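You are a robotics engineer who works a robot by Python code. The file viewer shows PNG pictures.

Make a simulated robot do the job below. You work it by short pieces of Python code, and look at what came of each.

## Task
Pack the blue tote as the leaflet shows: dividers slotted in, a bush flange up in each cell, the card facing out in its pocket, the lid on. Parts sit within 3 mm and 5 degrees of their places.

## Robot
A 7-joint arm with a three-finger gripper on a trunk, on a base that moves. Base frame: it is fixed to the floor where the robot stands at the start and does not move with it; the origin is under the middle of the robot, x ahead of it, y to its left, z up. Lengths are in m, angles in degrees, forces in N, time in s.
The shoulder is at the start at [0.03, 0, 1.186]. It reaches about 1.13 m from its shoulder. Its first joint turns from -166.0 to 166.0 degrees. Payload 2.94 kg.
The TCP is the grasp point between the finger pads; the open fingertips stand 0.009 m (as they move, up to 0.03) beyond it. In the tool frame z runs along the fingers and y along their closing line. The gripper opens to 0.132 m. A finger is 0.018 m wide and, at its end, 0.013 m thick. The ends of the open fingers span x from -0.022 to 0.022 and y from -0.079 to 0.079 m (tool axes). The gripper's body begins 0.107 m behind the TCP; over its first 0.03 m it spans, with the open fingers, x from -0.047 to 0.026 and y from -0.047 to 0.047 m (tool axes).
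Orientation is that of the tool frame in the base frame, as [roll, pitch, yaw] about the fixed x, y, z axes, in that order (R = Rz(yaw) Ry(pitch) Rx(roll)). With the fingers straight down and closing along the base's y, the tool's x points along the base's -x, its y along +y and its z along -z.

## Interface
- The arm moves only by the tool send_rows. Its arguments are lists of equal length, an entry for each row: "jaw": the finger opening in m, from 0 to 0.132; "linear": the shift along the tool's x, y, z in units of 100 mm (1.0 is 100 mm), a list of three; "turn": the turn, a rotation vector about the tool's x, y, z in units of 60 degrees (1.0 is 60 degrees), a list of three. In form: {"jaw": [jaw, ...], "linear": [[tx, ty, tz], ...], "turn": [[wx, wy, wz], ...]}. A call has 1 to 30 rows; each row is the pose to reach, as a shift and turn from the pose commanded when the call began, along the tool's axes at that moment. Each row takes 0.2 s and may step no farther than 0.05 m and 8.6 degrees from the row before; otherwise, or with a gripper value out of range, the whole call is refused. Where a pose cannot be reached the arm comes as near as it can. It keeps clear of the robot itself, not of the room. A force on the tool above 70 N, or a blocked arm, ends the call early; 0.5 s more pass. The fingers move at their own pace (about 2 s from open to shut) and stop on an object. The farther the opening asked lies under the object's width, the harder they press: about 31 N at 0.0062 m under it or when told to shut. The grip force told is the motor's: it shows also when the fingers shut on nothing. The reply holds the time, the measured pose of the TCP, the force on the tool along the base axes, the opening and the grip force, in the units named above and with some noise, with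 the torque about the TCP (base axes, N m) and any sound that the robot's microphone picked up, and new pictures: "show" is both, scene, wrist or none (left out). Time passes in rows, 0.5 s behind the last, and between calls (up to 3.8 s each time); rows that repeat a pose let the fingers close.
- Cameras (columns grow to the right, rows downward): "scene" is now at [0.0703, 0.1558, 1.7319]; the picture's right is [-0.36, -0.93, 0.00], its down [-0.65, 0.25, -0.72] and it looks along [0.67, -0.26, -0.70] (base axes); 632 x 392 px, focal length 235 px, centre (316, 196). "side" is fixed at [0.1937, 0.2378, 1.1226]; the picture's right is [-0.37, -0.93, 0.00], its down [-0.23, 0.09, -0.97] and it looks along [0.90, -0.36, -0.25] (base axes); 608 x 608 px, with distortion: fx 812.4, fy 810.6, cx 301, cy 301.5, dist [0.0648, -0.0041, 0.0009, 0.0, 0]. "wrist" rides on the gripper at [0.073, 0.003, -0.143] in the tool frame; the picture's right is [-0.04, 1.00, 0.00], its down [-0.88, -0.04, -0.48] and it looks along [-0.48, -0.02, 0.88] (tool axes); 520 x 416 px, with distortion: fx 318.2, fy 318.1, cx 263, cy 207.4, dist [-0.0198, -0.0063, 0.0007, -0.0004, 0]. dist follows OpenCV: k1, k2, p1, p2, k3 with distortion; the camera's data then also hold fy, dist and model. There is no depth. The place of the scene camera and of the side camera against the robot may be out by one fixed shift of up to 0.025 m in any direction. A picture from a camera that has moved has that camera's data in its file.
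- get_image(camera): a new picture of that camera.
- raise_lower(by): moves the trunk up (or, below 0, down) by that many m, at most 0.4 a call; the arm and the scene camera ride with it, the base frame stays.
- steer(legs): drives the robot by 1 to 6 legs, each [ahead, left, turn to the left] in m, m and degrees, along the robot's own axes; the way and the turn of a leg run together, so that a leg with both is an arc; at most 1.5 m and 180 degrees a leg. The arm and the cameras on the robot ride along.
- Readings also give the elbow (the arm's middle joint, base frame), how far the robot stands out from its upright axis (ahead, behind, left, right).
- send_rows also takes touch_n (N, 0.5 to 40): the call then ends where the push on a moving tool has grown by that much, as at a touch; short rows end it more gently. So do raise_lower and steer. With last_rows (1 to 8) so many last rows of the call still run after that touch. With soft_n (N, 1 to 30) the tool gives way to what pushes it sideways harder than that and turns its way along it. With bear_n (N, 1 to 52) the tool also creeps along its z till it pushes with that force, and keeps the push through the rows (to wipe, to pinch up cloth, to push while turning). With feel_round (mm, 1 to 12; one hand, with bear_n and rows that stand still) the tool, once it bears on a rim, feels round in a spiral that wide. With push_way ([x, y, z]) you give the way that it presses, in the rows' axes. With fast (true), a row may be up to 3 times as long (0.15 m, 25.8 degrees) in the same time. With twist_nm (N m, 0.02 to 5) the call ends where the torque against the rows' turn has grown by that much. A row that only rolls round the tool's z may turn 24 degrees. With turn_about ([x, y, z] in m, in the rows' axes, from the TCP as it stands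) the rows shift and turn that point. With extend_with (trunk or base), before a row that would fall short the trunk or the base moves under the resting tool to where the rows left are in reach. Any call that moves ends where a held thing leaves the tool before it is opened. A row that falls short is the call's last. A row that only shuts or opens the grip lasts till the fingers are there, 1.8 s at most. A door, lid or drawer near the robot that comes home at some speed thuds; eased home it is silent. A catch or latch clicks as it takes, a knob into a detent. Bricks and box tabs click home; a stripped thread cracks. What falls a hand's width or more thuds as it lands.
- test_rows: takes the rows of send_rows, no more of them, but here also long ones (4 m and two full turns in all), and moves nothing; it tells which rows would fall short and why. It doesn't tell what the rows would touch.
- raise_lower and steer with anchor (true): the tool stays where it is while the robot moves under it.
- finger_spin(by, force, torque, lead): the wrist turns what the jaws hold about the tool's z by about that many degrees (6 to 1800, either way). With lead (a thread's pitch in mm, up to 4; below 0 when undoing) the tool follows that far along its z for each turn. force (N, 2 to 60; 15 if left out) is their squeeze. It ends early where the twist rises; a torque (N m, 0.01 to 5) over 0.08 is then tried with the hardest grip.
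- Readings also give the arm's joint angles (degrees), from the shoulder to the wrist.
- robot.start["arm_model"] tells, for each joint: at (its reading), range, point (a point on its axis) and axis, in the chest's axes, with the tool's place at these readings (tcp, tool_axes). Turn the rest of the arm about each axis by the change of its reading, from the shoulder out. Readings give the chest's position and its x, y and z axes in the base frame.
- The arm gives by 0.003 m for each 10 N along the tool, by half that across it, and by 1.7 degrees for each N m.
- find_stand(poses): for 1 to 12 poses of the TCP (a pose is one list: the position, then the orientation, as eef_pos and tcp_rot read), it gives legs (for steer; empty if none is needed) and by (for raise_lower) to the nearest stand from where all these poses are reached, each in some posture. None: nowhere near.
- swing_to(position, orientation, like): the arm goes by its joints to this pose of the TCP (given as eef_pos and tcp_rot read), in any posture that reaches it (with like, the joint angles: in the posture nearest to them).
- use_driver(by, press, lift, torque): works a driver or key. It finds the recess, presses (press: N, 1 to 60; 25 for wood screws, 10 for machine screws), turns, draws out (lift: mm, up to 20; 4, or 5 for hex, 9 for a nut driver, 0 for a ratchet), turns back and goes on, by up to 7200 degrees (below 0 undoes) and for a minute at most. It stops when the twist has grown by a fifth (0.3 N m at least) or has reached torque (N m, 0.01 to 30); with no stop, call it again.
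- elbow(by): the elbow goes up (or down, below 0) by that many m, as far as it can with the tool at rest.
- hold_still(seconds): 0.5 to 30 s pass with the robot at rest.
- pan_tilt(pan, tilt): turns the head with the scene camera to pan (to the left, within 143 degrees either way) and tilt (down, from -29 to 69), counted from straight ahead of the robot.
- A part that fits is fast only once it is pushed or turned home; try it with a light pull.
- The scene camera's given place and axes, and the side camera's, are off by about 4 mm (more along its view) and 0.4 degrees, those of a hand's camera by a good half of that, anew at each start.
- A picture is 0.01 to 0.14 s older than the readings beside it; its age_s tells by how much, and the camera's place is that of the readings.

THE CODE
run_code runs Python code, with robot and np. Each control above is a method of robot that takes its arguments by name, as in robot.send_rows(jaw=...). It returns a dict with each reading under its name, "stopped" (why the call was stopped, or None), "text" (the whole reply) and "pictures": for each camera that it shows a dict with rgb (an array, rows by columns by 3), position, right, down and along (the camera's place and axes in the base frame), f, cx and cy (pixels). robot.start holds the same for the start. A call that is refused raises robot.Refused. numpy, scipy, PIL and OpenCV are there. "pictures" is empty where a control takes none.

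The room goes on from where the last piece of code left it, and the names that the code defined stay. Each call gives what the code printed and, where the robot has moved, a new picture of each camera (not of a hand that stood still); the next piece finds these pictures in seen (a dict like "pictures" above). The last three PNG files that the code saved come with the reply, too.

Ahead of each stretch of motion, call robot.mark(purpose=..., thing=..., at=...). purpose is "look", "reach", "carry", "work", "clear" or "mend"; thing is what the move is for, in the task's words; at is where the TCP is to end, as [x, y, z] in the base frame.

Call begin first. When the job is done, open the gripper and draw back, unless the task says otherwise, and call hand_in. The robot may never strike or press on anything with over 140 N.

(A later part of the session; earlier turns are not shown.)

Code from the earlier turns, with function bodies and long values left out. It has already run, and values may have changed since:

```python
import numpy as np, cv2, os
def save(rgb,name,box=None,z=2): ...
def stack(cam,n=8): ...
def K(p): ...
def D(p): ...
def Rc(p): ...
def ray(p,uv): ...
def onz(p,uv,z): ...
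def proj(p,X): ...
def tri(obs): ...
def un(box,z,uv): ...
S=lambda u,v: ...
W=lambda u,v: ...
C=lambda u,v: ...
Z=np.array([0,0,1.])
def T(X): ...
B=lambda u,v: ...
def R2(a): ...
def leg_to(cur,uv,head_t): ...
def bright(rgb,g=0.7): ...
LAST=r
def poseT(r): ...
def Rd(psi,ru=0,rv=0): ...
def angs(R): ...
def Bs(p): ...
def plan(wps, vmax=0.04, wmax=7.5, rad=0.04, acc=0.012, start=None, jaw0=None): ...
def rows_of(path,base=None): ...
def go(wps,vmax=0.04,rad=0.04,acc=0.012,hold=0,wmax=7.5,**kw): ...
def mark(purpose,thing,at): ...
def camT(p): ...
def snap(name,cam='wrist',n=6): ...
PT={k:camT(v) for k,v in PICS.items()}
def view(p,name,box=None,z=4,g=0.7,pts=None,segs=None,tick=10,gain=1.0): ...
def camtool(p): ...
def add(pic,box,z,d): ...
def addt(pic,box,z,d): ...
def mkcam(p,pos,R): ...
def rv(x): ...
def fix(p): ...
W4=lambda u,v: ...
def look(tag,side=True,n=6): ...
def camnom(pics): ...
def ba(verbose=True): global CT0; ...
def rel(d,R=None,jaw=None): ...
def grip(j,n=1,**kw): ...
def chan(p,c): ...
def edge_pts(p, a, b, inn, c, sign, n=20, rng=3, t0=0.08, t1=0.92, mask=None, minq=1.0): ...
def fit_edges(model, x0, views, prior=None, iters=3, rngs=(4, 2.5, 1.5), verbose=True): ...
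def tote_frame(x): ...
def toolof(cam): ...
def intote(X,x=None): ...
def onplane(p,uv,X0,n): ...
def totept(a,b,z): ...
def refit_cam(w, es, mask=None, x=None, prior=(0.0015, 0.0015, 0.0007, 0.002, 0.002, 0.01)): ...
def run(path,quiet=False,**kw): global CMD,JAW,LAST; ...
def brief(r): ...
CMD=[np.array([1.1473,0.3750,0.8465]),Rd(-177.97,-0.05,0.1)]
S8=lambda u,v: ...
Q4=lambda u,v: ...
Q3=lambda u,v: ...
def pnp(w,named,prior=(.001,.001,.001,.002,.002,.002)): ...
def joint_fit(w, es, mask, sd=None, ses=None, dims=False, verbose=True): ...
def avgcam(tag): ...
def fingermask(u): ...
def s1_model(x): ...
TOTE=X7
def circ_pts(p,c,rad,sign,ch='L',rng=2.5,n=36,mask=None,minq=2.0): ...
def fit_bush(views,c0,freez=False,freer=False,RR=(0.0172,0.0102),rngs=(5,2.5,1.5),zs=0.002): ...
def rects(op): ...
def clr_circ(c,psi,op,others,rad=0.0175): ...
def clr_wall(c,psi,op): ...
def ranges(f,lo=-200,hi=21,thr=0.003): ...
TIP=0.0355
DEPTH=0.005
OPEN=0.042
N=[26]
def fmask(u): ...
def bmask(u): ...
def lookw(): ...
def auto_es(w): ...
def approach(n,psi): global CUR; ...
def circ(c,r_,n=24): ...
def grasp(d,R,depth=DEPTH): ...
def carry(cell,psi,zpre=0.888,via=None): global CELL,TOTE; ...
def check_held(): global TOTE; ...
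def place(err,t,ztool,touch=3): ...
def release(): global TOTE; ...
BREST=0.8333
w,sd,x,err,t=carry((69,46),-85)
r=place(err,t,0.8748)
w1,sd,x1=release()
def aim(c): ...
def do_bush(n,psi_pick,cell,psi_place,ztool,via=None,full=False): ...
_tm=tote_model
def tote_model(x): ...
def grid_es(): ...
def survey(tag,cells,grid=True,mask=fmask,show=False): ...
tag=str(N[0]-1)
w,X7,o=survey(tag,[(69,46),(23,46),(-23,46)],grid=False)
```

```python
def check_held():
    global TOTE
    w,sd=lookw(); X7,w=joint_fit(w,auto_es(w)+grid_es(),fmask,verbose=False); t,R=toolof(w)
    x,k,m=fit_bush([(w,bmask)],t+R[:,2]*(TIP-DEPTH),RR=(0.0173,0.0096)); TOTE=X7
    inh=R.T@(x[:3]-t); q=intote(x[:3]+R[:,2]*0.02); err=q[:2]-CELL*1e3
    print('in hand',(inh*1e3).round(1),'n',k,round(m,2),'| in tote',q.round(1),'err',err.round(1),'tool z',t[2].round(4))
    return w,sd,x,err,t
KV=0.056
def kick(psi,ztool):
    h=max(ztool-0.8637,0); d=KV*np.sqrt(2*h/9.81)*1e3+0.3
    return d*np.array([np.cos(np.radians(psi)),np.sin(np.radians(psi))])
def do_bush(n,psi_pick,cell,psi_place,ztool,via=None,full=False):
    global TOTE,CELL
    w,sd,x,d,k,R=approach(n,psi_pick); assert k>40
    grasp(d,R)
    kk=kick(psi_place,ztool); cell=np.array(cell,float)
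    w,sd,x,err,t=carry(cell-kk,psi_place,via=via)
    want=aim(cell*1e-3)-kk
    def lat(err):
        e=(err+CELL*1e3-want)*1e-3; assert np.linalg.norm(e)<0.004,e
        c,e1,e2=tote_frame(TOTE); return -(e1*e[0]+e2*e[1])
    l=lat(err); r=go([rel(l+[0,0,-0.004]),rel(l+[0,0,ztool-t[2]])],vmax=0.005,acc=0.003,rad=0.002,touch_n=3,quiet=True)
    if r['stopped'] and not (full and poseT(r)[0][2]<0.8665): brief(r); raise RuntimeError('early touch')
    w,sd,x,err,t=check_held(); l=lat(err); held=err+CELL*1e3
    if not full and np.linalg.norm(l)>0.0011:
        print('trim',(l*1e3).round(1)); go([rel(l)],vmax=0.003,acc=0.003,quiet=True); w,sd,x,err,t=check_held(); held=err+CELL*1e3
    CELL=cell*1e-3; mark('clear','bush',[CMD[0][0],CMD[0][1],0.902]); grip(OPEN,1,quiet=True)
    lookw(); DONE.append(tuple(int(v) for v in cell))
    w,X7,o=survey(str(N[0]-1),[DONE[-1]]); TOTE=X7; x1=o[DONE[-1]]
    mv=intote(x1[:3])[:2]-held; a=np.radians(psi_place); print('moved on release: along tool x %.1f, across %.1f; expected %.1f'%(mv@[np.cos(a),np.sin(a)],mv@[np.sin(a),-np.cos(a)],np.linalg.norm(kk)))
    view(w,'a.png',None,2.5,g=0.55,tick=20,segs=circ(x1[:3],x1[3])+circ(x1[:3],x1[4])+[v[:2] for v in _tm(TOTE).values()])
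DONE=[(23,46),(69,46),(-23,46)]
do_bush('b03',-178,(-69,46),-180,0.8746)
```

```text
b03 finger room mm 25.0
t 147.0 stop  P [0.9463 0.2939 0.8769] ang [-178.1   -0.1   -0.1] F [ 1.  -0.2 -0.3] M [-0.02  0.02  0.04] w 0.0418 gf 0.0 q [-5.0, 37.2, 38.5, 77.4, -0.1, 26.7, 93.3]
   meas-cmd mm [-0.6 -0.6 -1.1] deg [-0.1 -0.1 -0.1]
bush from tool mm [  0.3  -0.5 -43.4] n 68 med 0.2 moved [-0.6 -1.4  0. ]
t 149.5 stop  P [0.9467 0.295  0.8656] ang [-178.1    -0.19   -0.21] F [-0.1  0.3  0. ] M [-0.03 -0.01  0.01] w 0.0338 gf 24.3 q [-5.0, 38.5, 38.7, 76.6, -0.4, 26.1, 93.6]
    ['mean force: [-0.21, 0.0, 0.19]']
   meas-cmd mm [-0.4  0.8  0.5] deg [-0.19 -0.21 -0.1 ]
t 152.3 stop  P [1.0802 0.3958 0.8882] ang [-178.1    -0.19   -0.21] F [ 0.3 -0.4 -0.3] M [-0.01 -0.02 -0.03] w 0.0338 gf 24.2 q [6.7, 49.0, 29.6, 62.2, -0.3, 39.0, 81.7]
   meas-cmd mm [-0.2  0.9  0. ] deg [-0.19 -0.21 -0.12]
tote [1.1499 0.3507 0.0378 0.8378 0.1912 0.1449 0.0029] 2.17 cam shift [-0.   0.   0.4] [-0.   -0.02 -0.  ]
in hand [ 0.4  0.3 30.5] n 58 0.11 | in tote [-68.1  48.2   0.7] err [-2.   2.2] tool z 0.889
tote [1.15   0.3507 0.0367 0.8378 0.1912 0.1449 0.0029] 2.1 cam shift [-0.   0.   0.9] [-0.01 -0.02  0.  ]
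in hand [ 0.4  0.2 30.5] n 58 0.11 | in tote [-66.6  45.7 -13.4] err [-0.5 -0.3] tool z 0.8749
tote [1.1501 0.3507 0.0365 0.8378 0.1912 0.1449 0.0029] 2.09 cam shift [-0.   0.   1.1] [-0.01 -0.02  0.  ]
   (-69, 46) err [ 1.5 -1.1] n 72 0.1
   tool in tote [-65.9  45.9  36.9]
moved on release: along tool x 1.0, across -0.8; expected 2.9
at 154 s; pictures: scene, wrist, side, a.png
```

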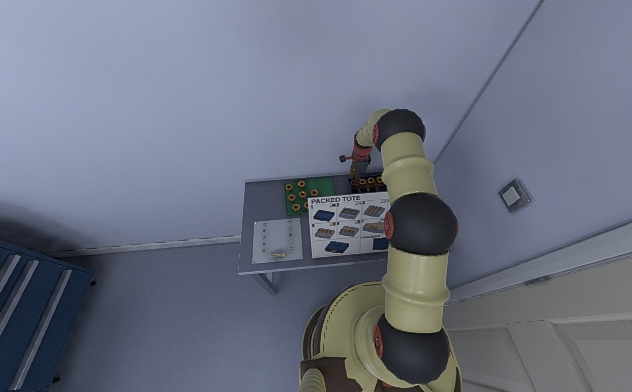

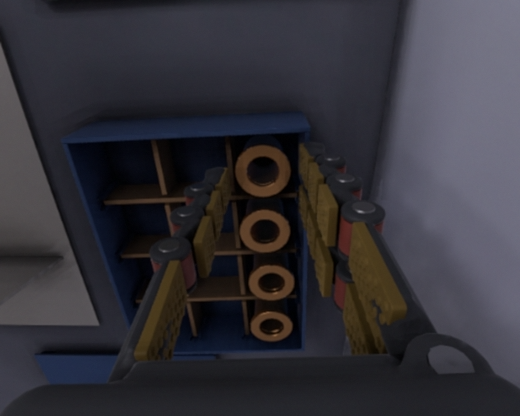

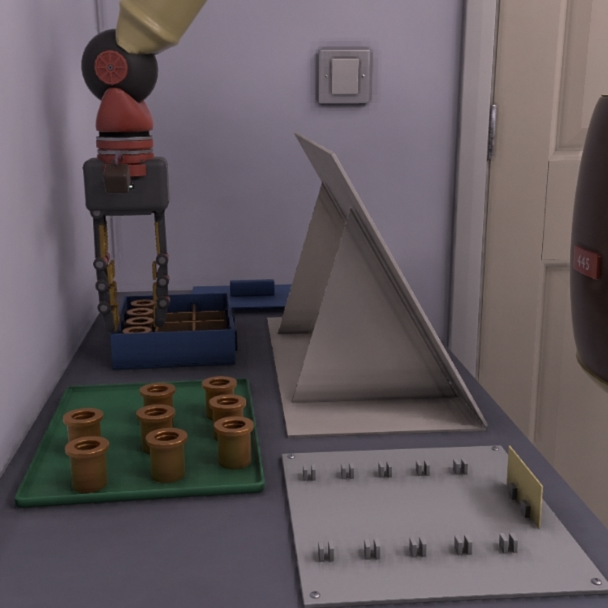

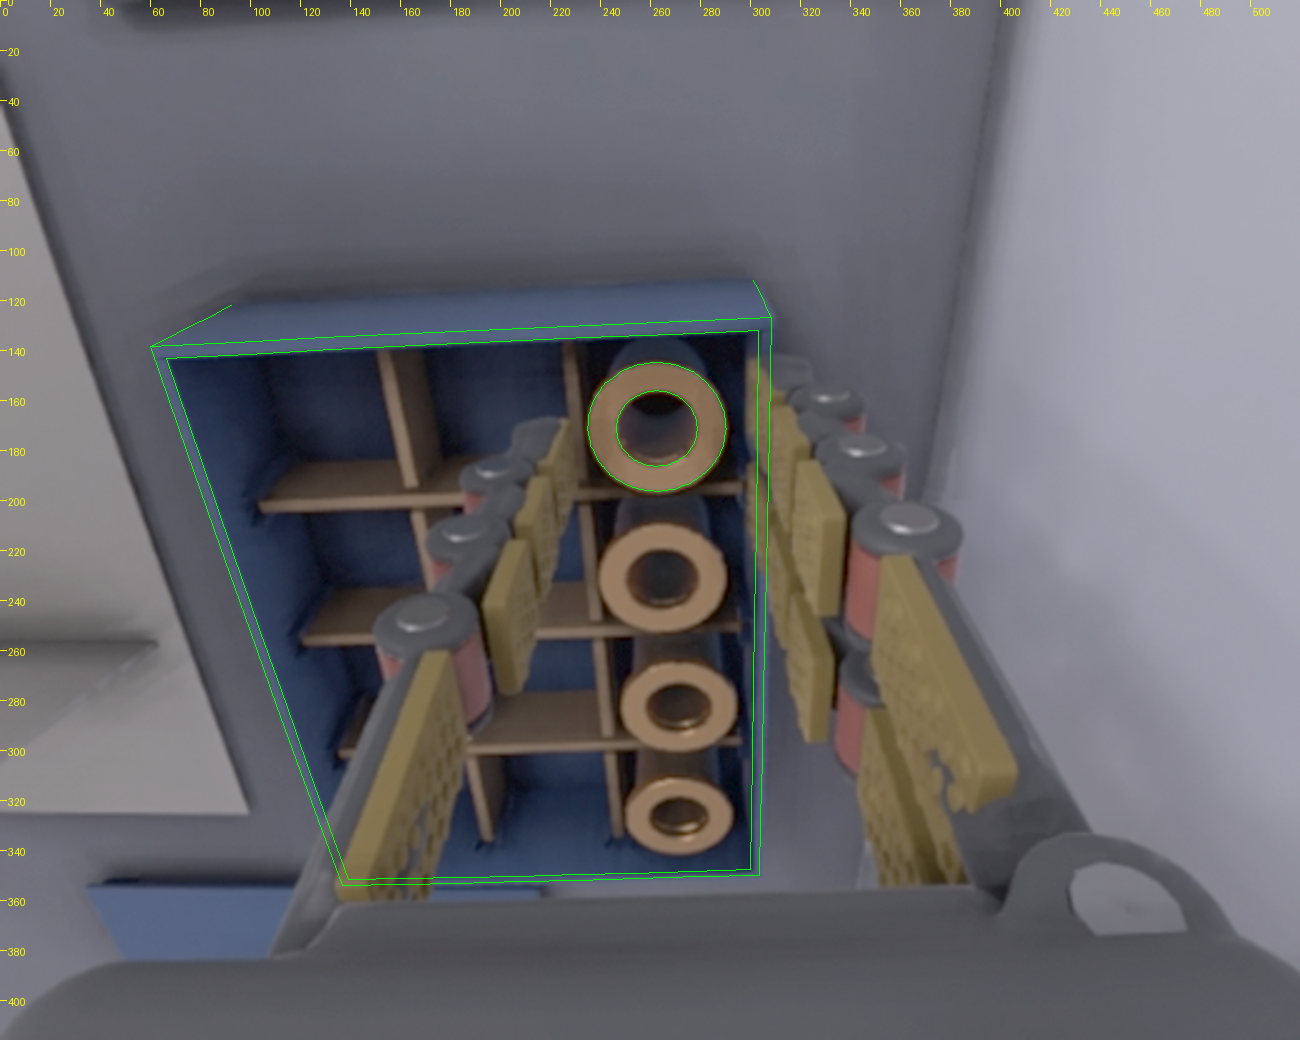

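```python
w,X7,o=survey(str(N[0]-1),DONE,show=True)
sd=fix(PT['s'+str(N[0]-1)])
t,R=toolof(w); print(t,angs(R),CMD[0],angs(CMD[1]))
view(w,'a.png',(200,110,340,360),6,g=0.55,segs=sum([circ(x[:3],x[3])+circ(x[:3],x[4]) for x in o.values()],[])+[v[:2] for v in tote_model(X7).values()])
```

```text
[(0, 'on', 19, 0.11, 0.35), (0, 'in', 20, -0.09, 0.05), (0, 'on', 11, 0.1, 0.53), (0, 'in', 20, -0.09, 0.09), (0, 'or', 20, -0.1, 0.06), (0, 'ir', 20, 0.0, 0.05), (0, 'L0-1', 6, 0.3, 0.1), (0, 'L01', 5, 0.2, 0.12), (0, 'S0-1', 7, 0.41, 0.1), (0, 'S01', 7, 0.09, 0.08), (0, 'S1-1', 2, 0.21, 0.1), (0, 'S11', 2, 0.19, 0.0)]
tote [1.1501 0.3507 0.0366 0.8378 0.1912 0.1449 0.0029] 2.09 cam shift [0.  0.  1.1] [-0.01 -0.02 -0.  ]
   (23, 46) err [0.5 1.2] n 65 0.31
   (69, 46) err [ 2.  -0.3] n 69 0.3
   (-23, 46) err [-0.  -1.7] n 72 0.11
   (-69, 46) err [ 1.5 -1.1] n 72 0.1
   tool in tote [-65.9  45.9  36.9]
[1.0825 0.3941 0.8748] [-178.1429   -0.2073   -0.2111] [1.0823 0.3931 0.8738] [-177.9827    0.        0.    ]
at 154 s; pictures: a.png
```

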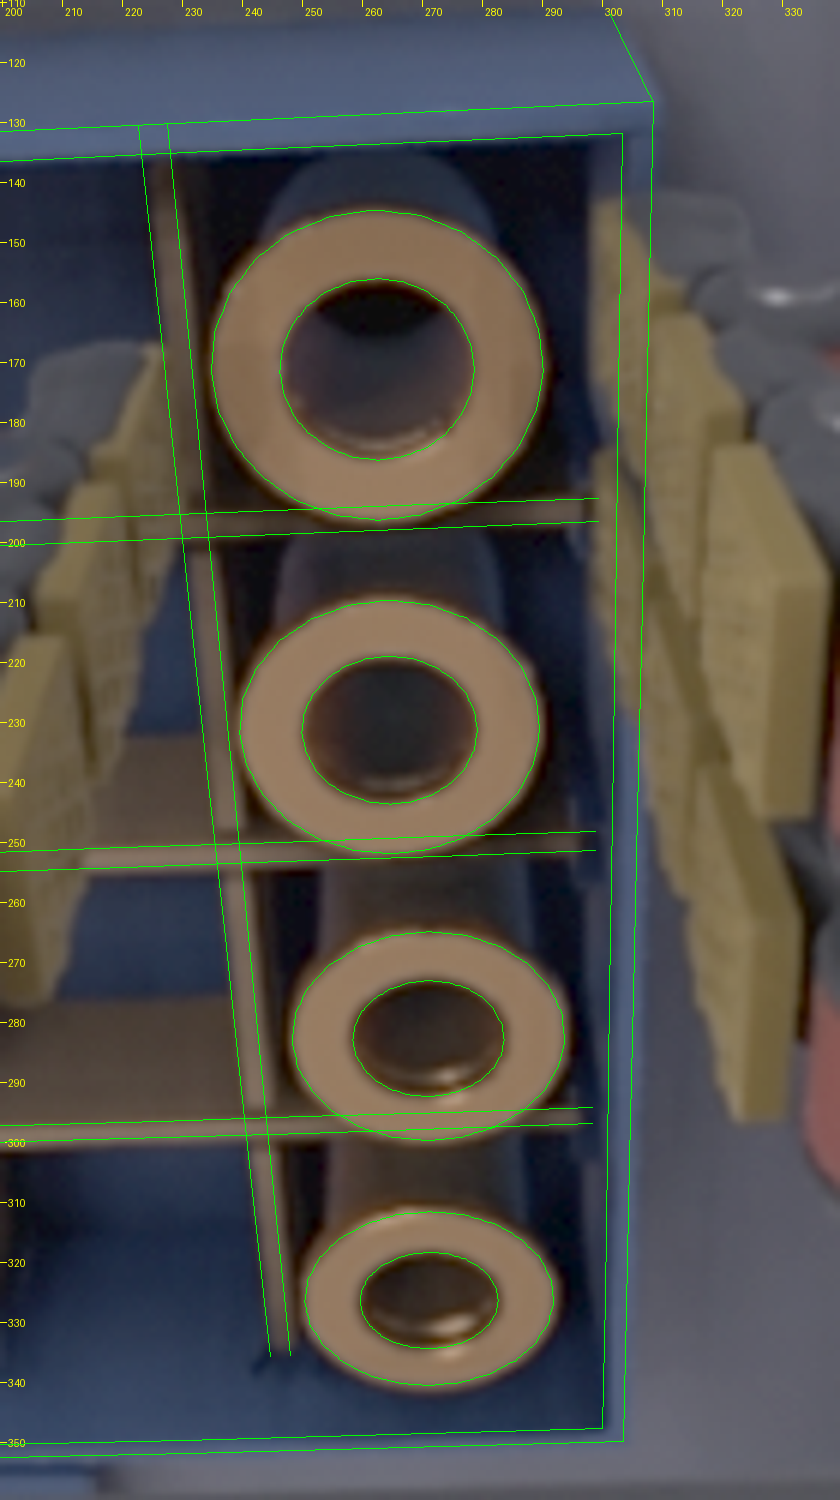

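```python
TOTE=X7; off=t-CMD[0]
tg=totept(-0.023,0.0533,0.8648)-off
mark('mend','third bush',tg+off)
run(plan([rel([0,0,0.005],jaw=0.046),(np.r_[tg[:2],CMD[0][2]+0.005],None,0.056)],vmax=0.015,acc=0.005,rad=0.004),quiet=True)
r=go([(tg,)],vmax=0.005,acc=0.004,touch_n=3)
w,sd=lookw()
def fmask2(u): return u[1]>350 or (u[1]>138 and (190-(u[1]-138)*0.7<u[0]<218 or 310<u[0]<338+(u[1]-138)*0.7))
w,X7,o=survey(str(N[0]-1),DONE,mask=fmask2,show=True); t,R=toolof(w)
view(w,'a.png',(120,40,400,340),5,g=0.55,segs=sum([circ(x[:3],x[3])+circ(x[:3],x[4]) for x in o.values()],[])+[v[:2] for v in _tm(X7).values()]); view(sd,'b.png',(80,250,250,380),8,g=0.5)
```

```text
t 158.0 stop  P [1.1257 0.4023 0.8633] ang [-178.    -0.1   -0.1] F [0.6 0.1 0.4] M [-0.    0.01  0.  ] w 0.0557 gf 0.1 q [10.3, 53.5, 28.4, 58.4, -0.1, 39.4, 78.0]
   meas-cmd mm [ 0.7  0.2 -0.5] deg [-0.1  -0.1  -0.02]
[(0, 'of', 16, 0.09, 0.17), (0, 'if', 16, -0.11, 0.14), (0, 'or', 20, -0.19, 0.08), (0, 'ir', 20, 0.1, 0.07), (0, 'or', 3, -0.18, 0.05), (0, 'ir', 2, -0.03, 0.05), (0, 'ol', 20, 0.04, 0.12), (0, 'il', 17, 0.04, 0.47), (0, 'ol', 20, 0.24, 0.11), (0, 'il', 17, -0.06, 0.48), (0, 'L0-1', 8, 0.73, 0.07), (0, 'L01', 9, -0.13, 0.08), (0, 'L1-1', 14, 0.04, 0.1), (0, 'L11', 16, 0.31, 0.2), (0, 'S0-1', 19, 0.11, 0.26), (0, 'S01', 15, 0.3, 0.09), (0, 'S1-1', 10, 0.26, 0.54), (0, 'S11', 11, -0.0, 0.16), (0, 'S2-1', 3, 0.4, 0.08), (0, 'S21', 6, -0.15, 0.29)]
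tote [1.1497 0.3503 0.0373 0.8378 0.1912 0.1449 0.0029] 2.14 cam shift [0.  0.  0.1] [-0.04 -0.05  0.  ]
   (23, 46) err [-0.2  0.5] n 72 0.11
   (69, 46) err [ 1.  -1.1] n 68 0.2
   (-23, 46) err [-0.3 -2.4] n 63 0.2
   (-69, 46) err [ 1.3 -1.8] n 72 0.17
   tool in tote [-21.8  52.9  25.4]
at 158 s; pictures: scene, wrist, side, a.png, b.png
```

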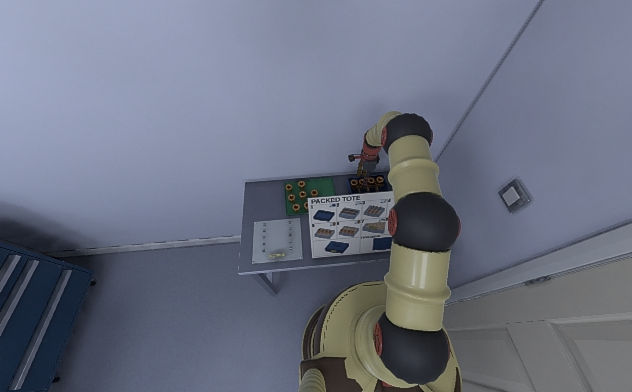

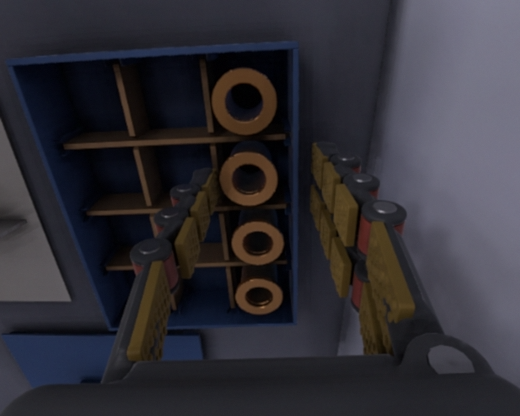

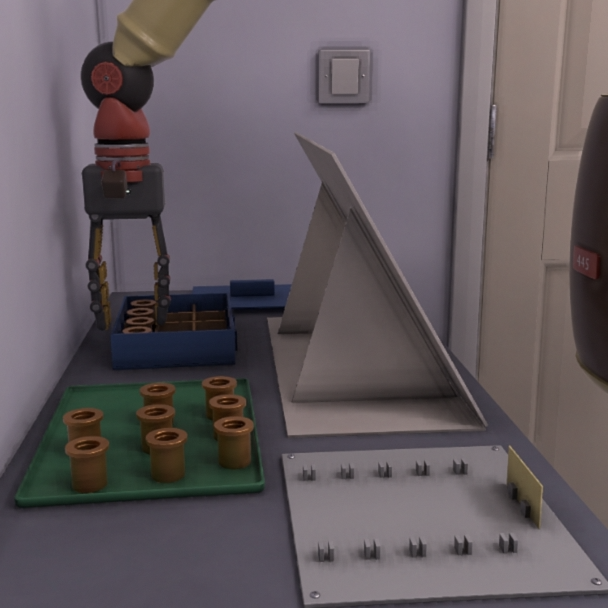

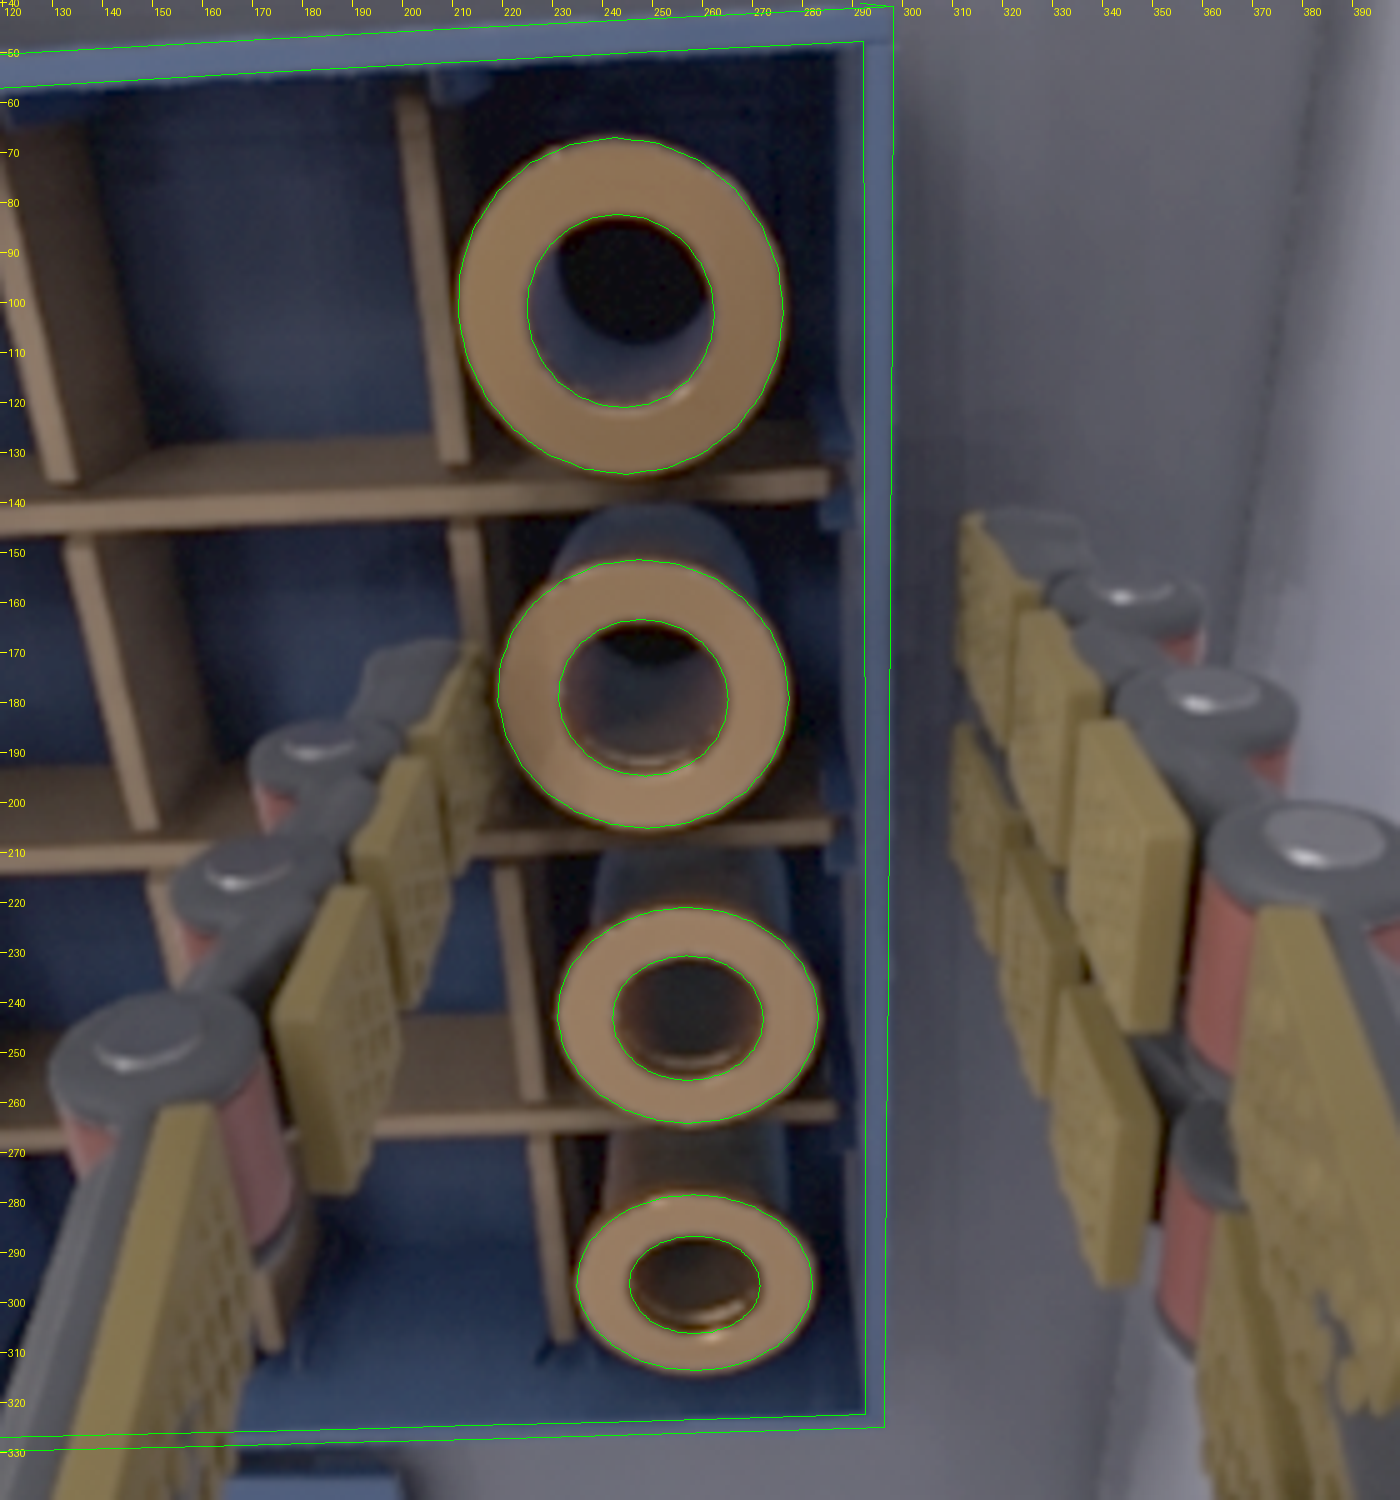

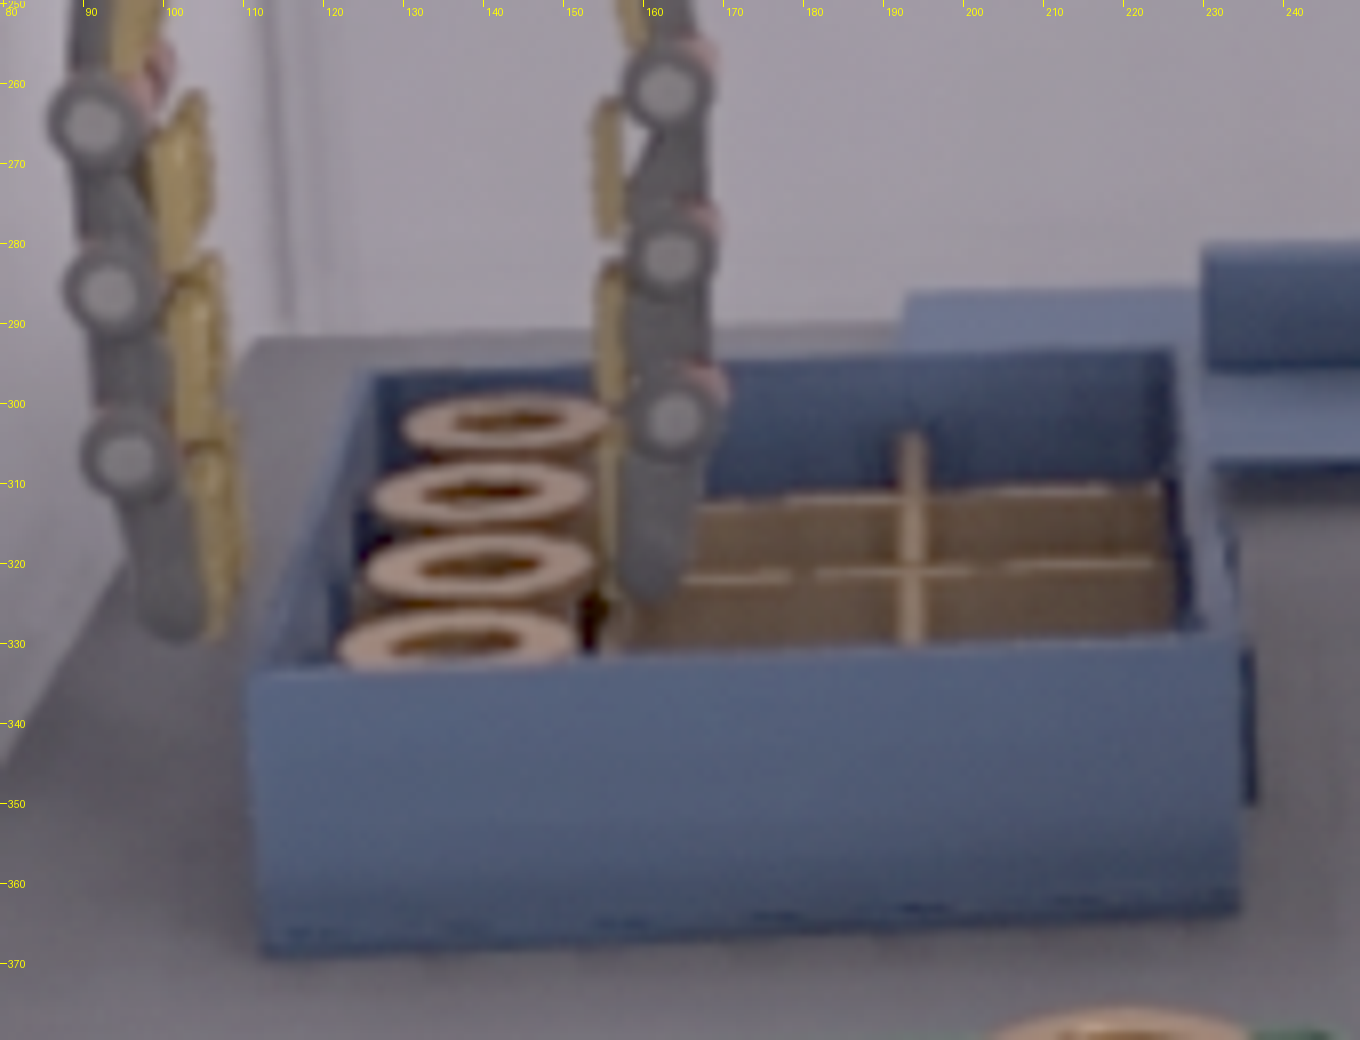

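```python
TOTE=X7; c,e1,e2=tote_frame(TOTE)
r=go([rel(e2*0.0042)],vmax=0.0015,acc=0.001,touch_n=5)
w,sd=lookw()
w,X7,o=survey(str(N[0]-1),DONE,mask=fmask2); t,R=toolof(w)
view(w,'a.png',(120,40,400,340),4,g=0.55,segs=sum([circ(x[:3],x[3])+circ(x[:3],x[4]) for x in o.values()],[])+[v[:2] for v in _tm(X7).values()]); view(sd,'b.png',(80,250,250,380),8,g=0.5)
```

```text
t 159.2 stop  P [1.1247 0.4062 0.865 ] ang [-178.     -0.2    -0.11] F [ 0.2 -0.6  0. ] M [ 0.03  0.01 -0.02] w 0.0561 gf 0.2 q [10.2, 54.1, 28.0, 57.7, -0.1, 40.0, 78.0]
   meas-cmd mm [-0.1 -0.2  1.2] deg [-0.2  -0.11 -0.02]
tote [1.1487 0.3502 0.038  0.8378 0.1912 0.1449 0.0029] 2.18 cam shift [ 0.   0.  -0.9] [-0.02 -0.02  0.  ]
   (23, 46) err [-0.2  0.5] n 64 0.09
   (69, 46) err [ 1.  -1.2] n 66 0.21
   (-23, 46) err [-0.5 -0.6] n 57 0.13
   (-69, 46) err [ 1.3 -1.8] n 72 0.11
   tool in tote [-21.7  56.6  25.9]
at 159 s; pictures: scene, wrist, side, a.png, b.png
```

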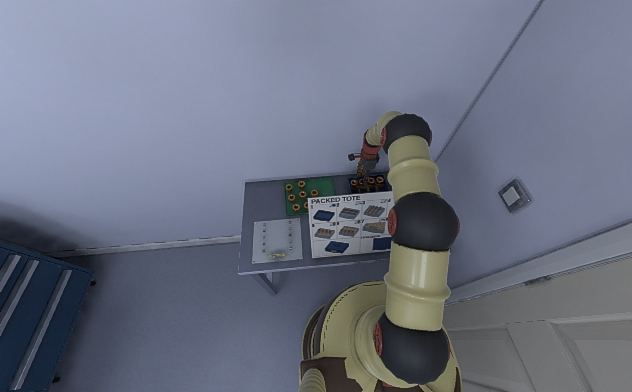

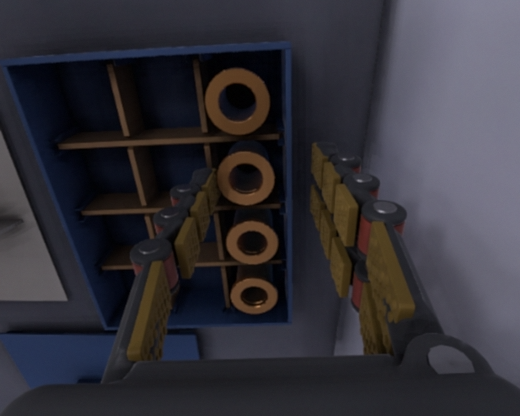

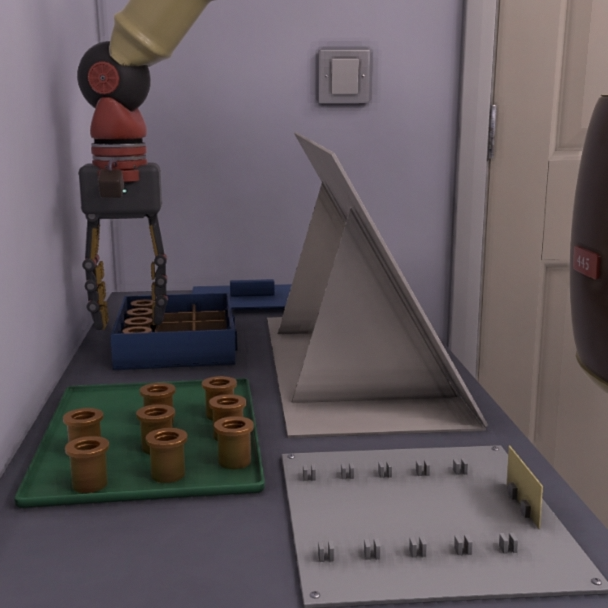

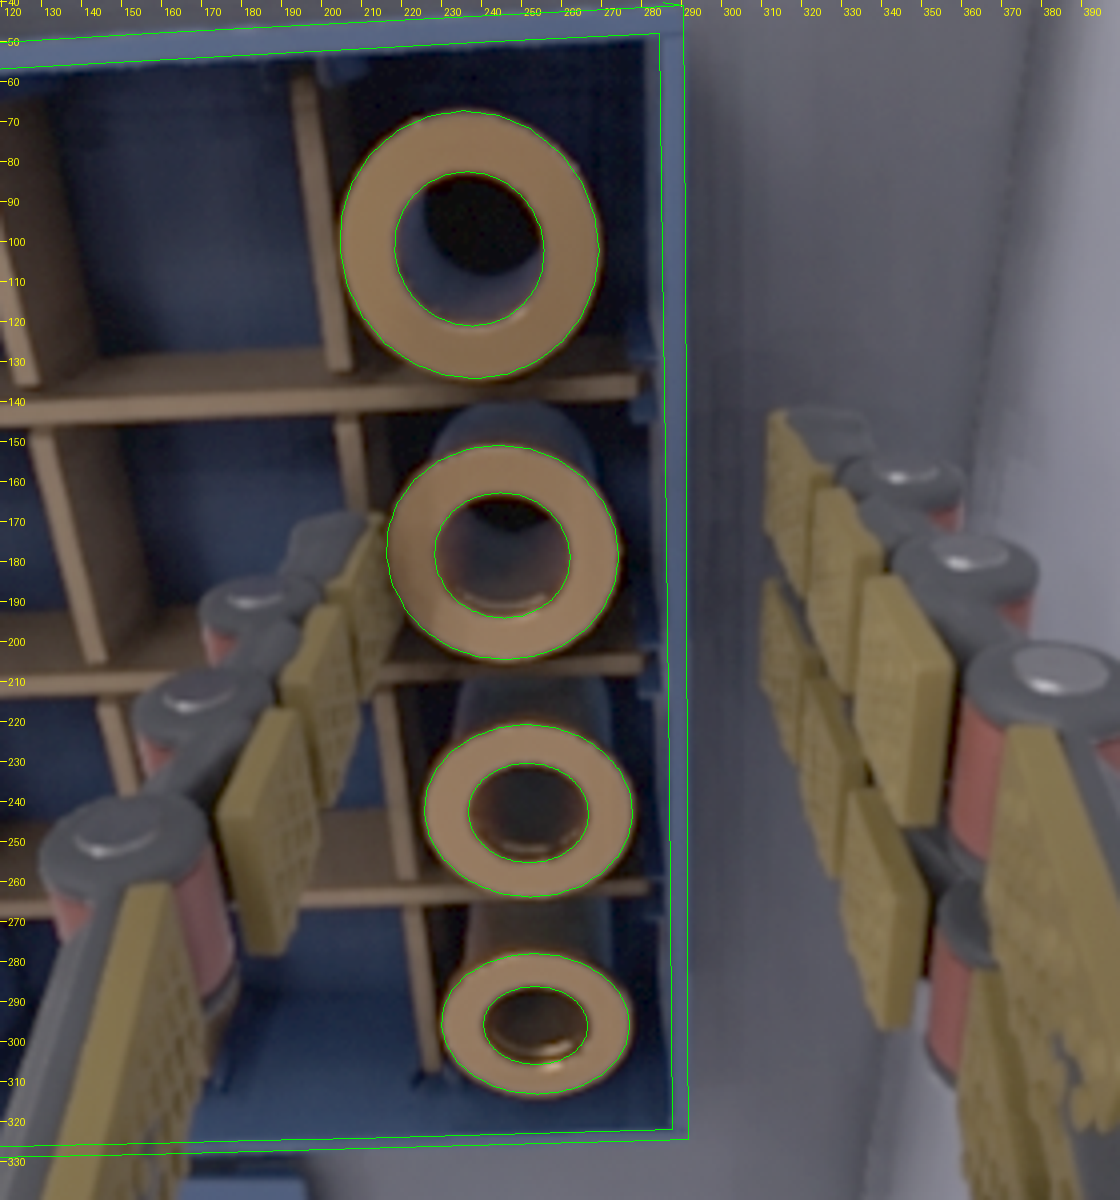

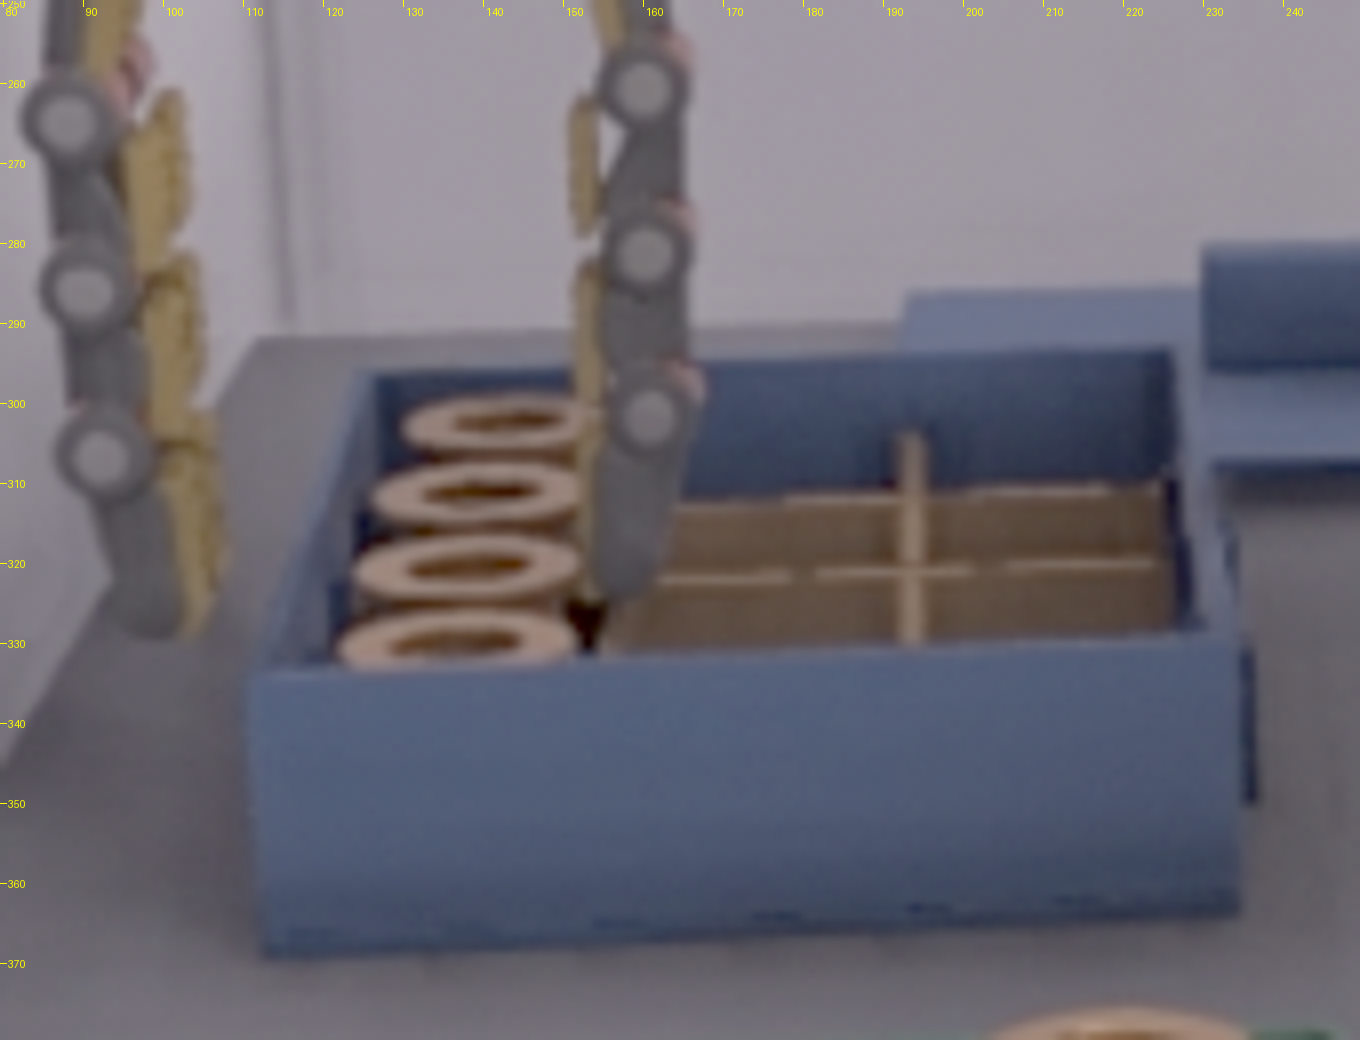

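```python
TOTE=X7; c,e1,e2=tote_frame(TOTE)
mark('mend','fourth bush',CMD[0]-e1*0.046+e2*0.001)
go([rel(-e2*0.004),rel(-e2*0.004-e1*0.046)],vmax=0.012,acc=0.004,rad=0.003,quiet=True)
r=go([rel(e2*0.005)],vmax=0.0015,acc=0.001,touch_n=5)
w,sd=lookw()
w,X7,o=survey(str(N[0]-1),DONE,mask=fmask2); t,R=toolof(w)
view(w,'a.png',(120,100,400,370),4,g=0.55,segs=sum([circ(x[:3],x[3])+circ(x[:3],x[4]) for x in o.values()],[])+[v[:2] for v in _tm(X7).values()]); view(sd,'b.png',(80,250,250,380),8,g=0.5)
```

```text
t 162.2 stop  P [1.0788 0.4055 0.8633] ang [-178.     -0.09   -0.2 ] F [ 0.6 -0.2  0. ] M [0.03 0.01 0.02] w 0.0559 gf 0.4 q [6.5, 52.9, 28.8, 59.1, -0.2, 38.9, 81.8]
   meas-cmd mm [ 0.  -0.1 -0.5] deg [-0.09 -0.2  -0.02]
tote [1.1498 0.3508 0.0381 0.8378 0.1912 0.1449 0.0029] 2.18 cam shift [-0.  -0.   0.1] [-0.   -0.03 -0.  ]
   (23, 46) err [-0.   0.3] n 70 0.2
   (69, 46) err [ 1.3 -1.2] n 59 0.2
   (-23, 46) err [-0.3 -0.6] n 63 0.1
   (-69, 46) err [ 1.3 -0.2] n 36 0.3
   tool in tote [-68.7  57.   25.7]
at 162 s; pictures: scene, wrist, side, a.png, b.png
```

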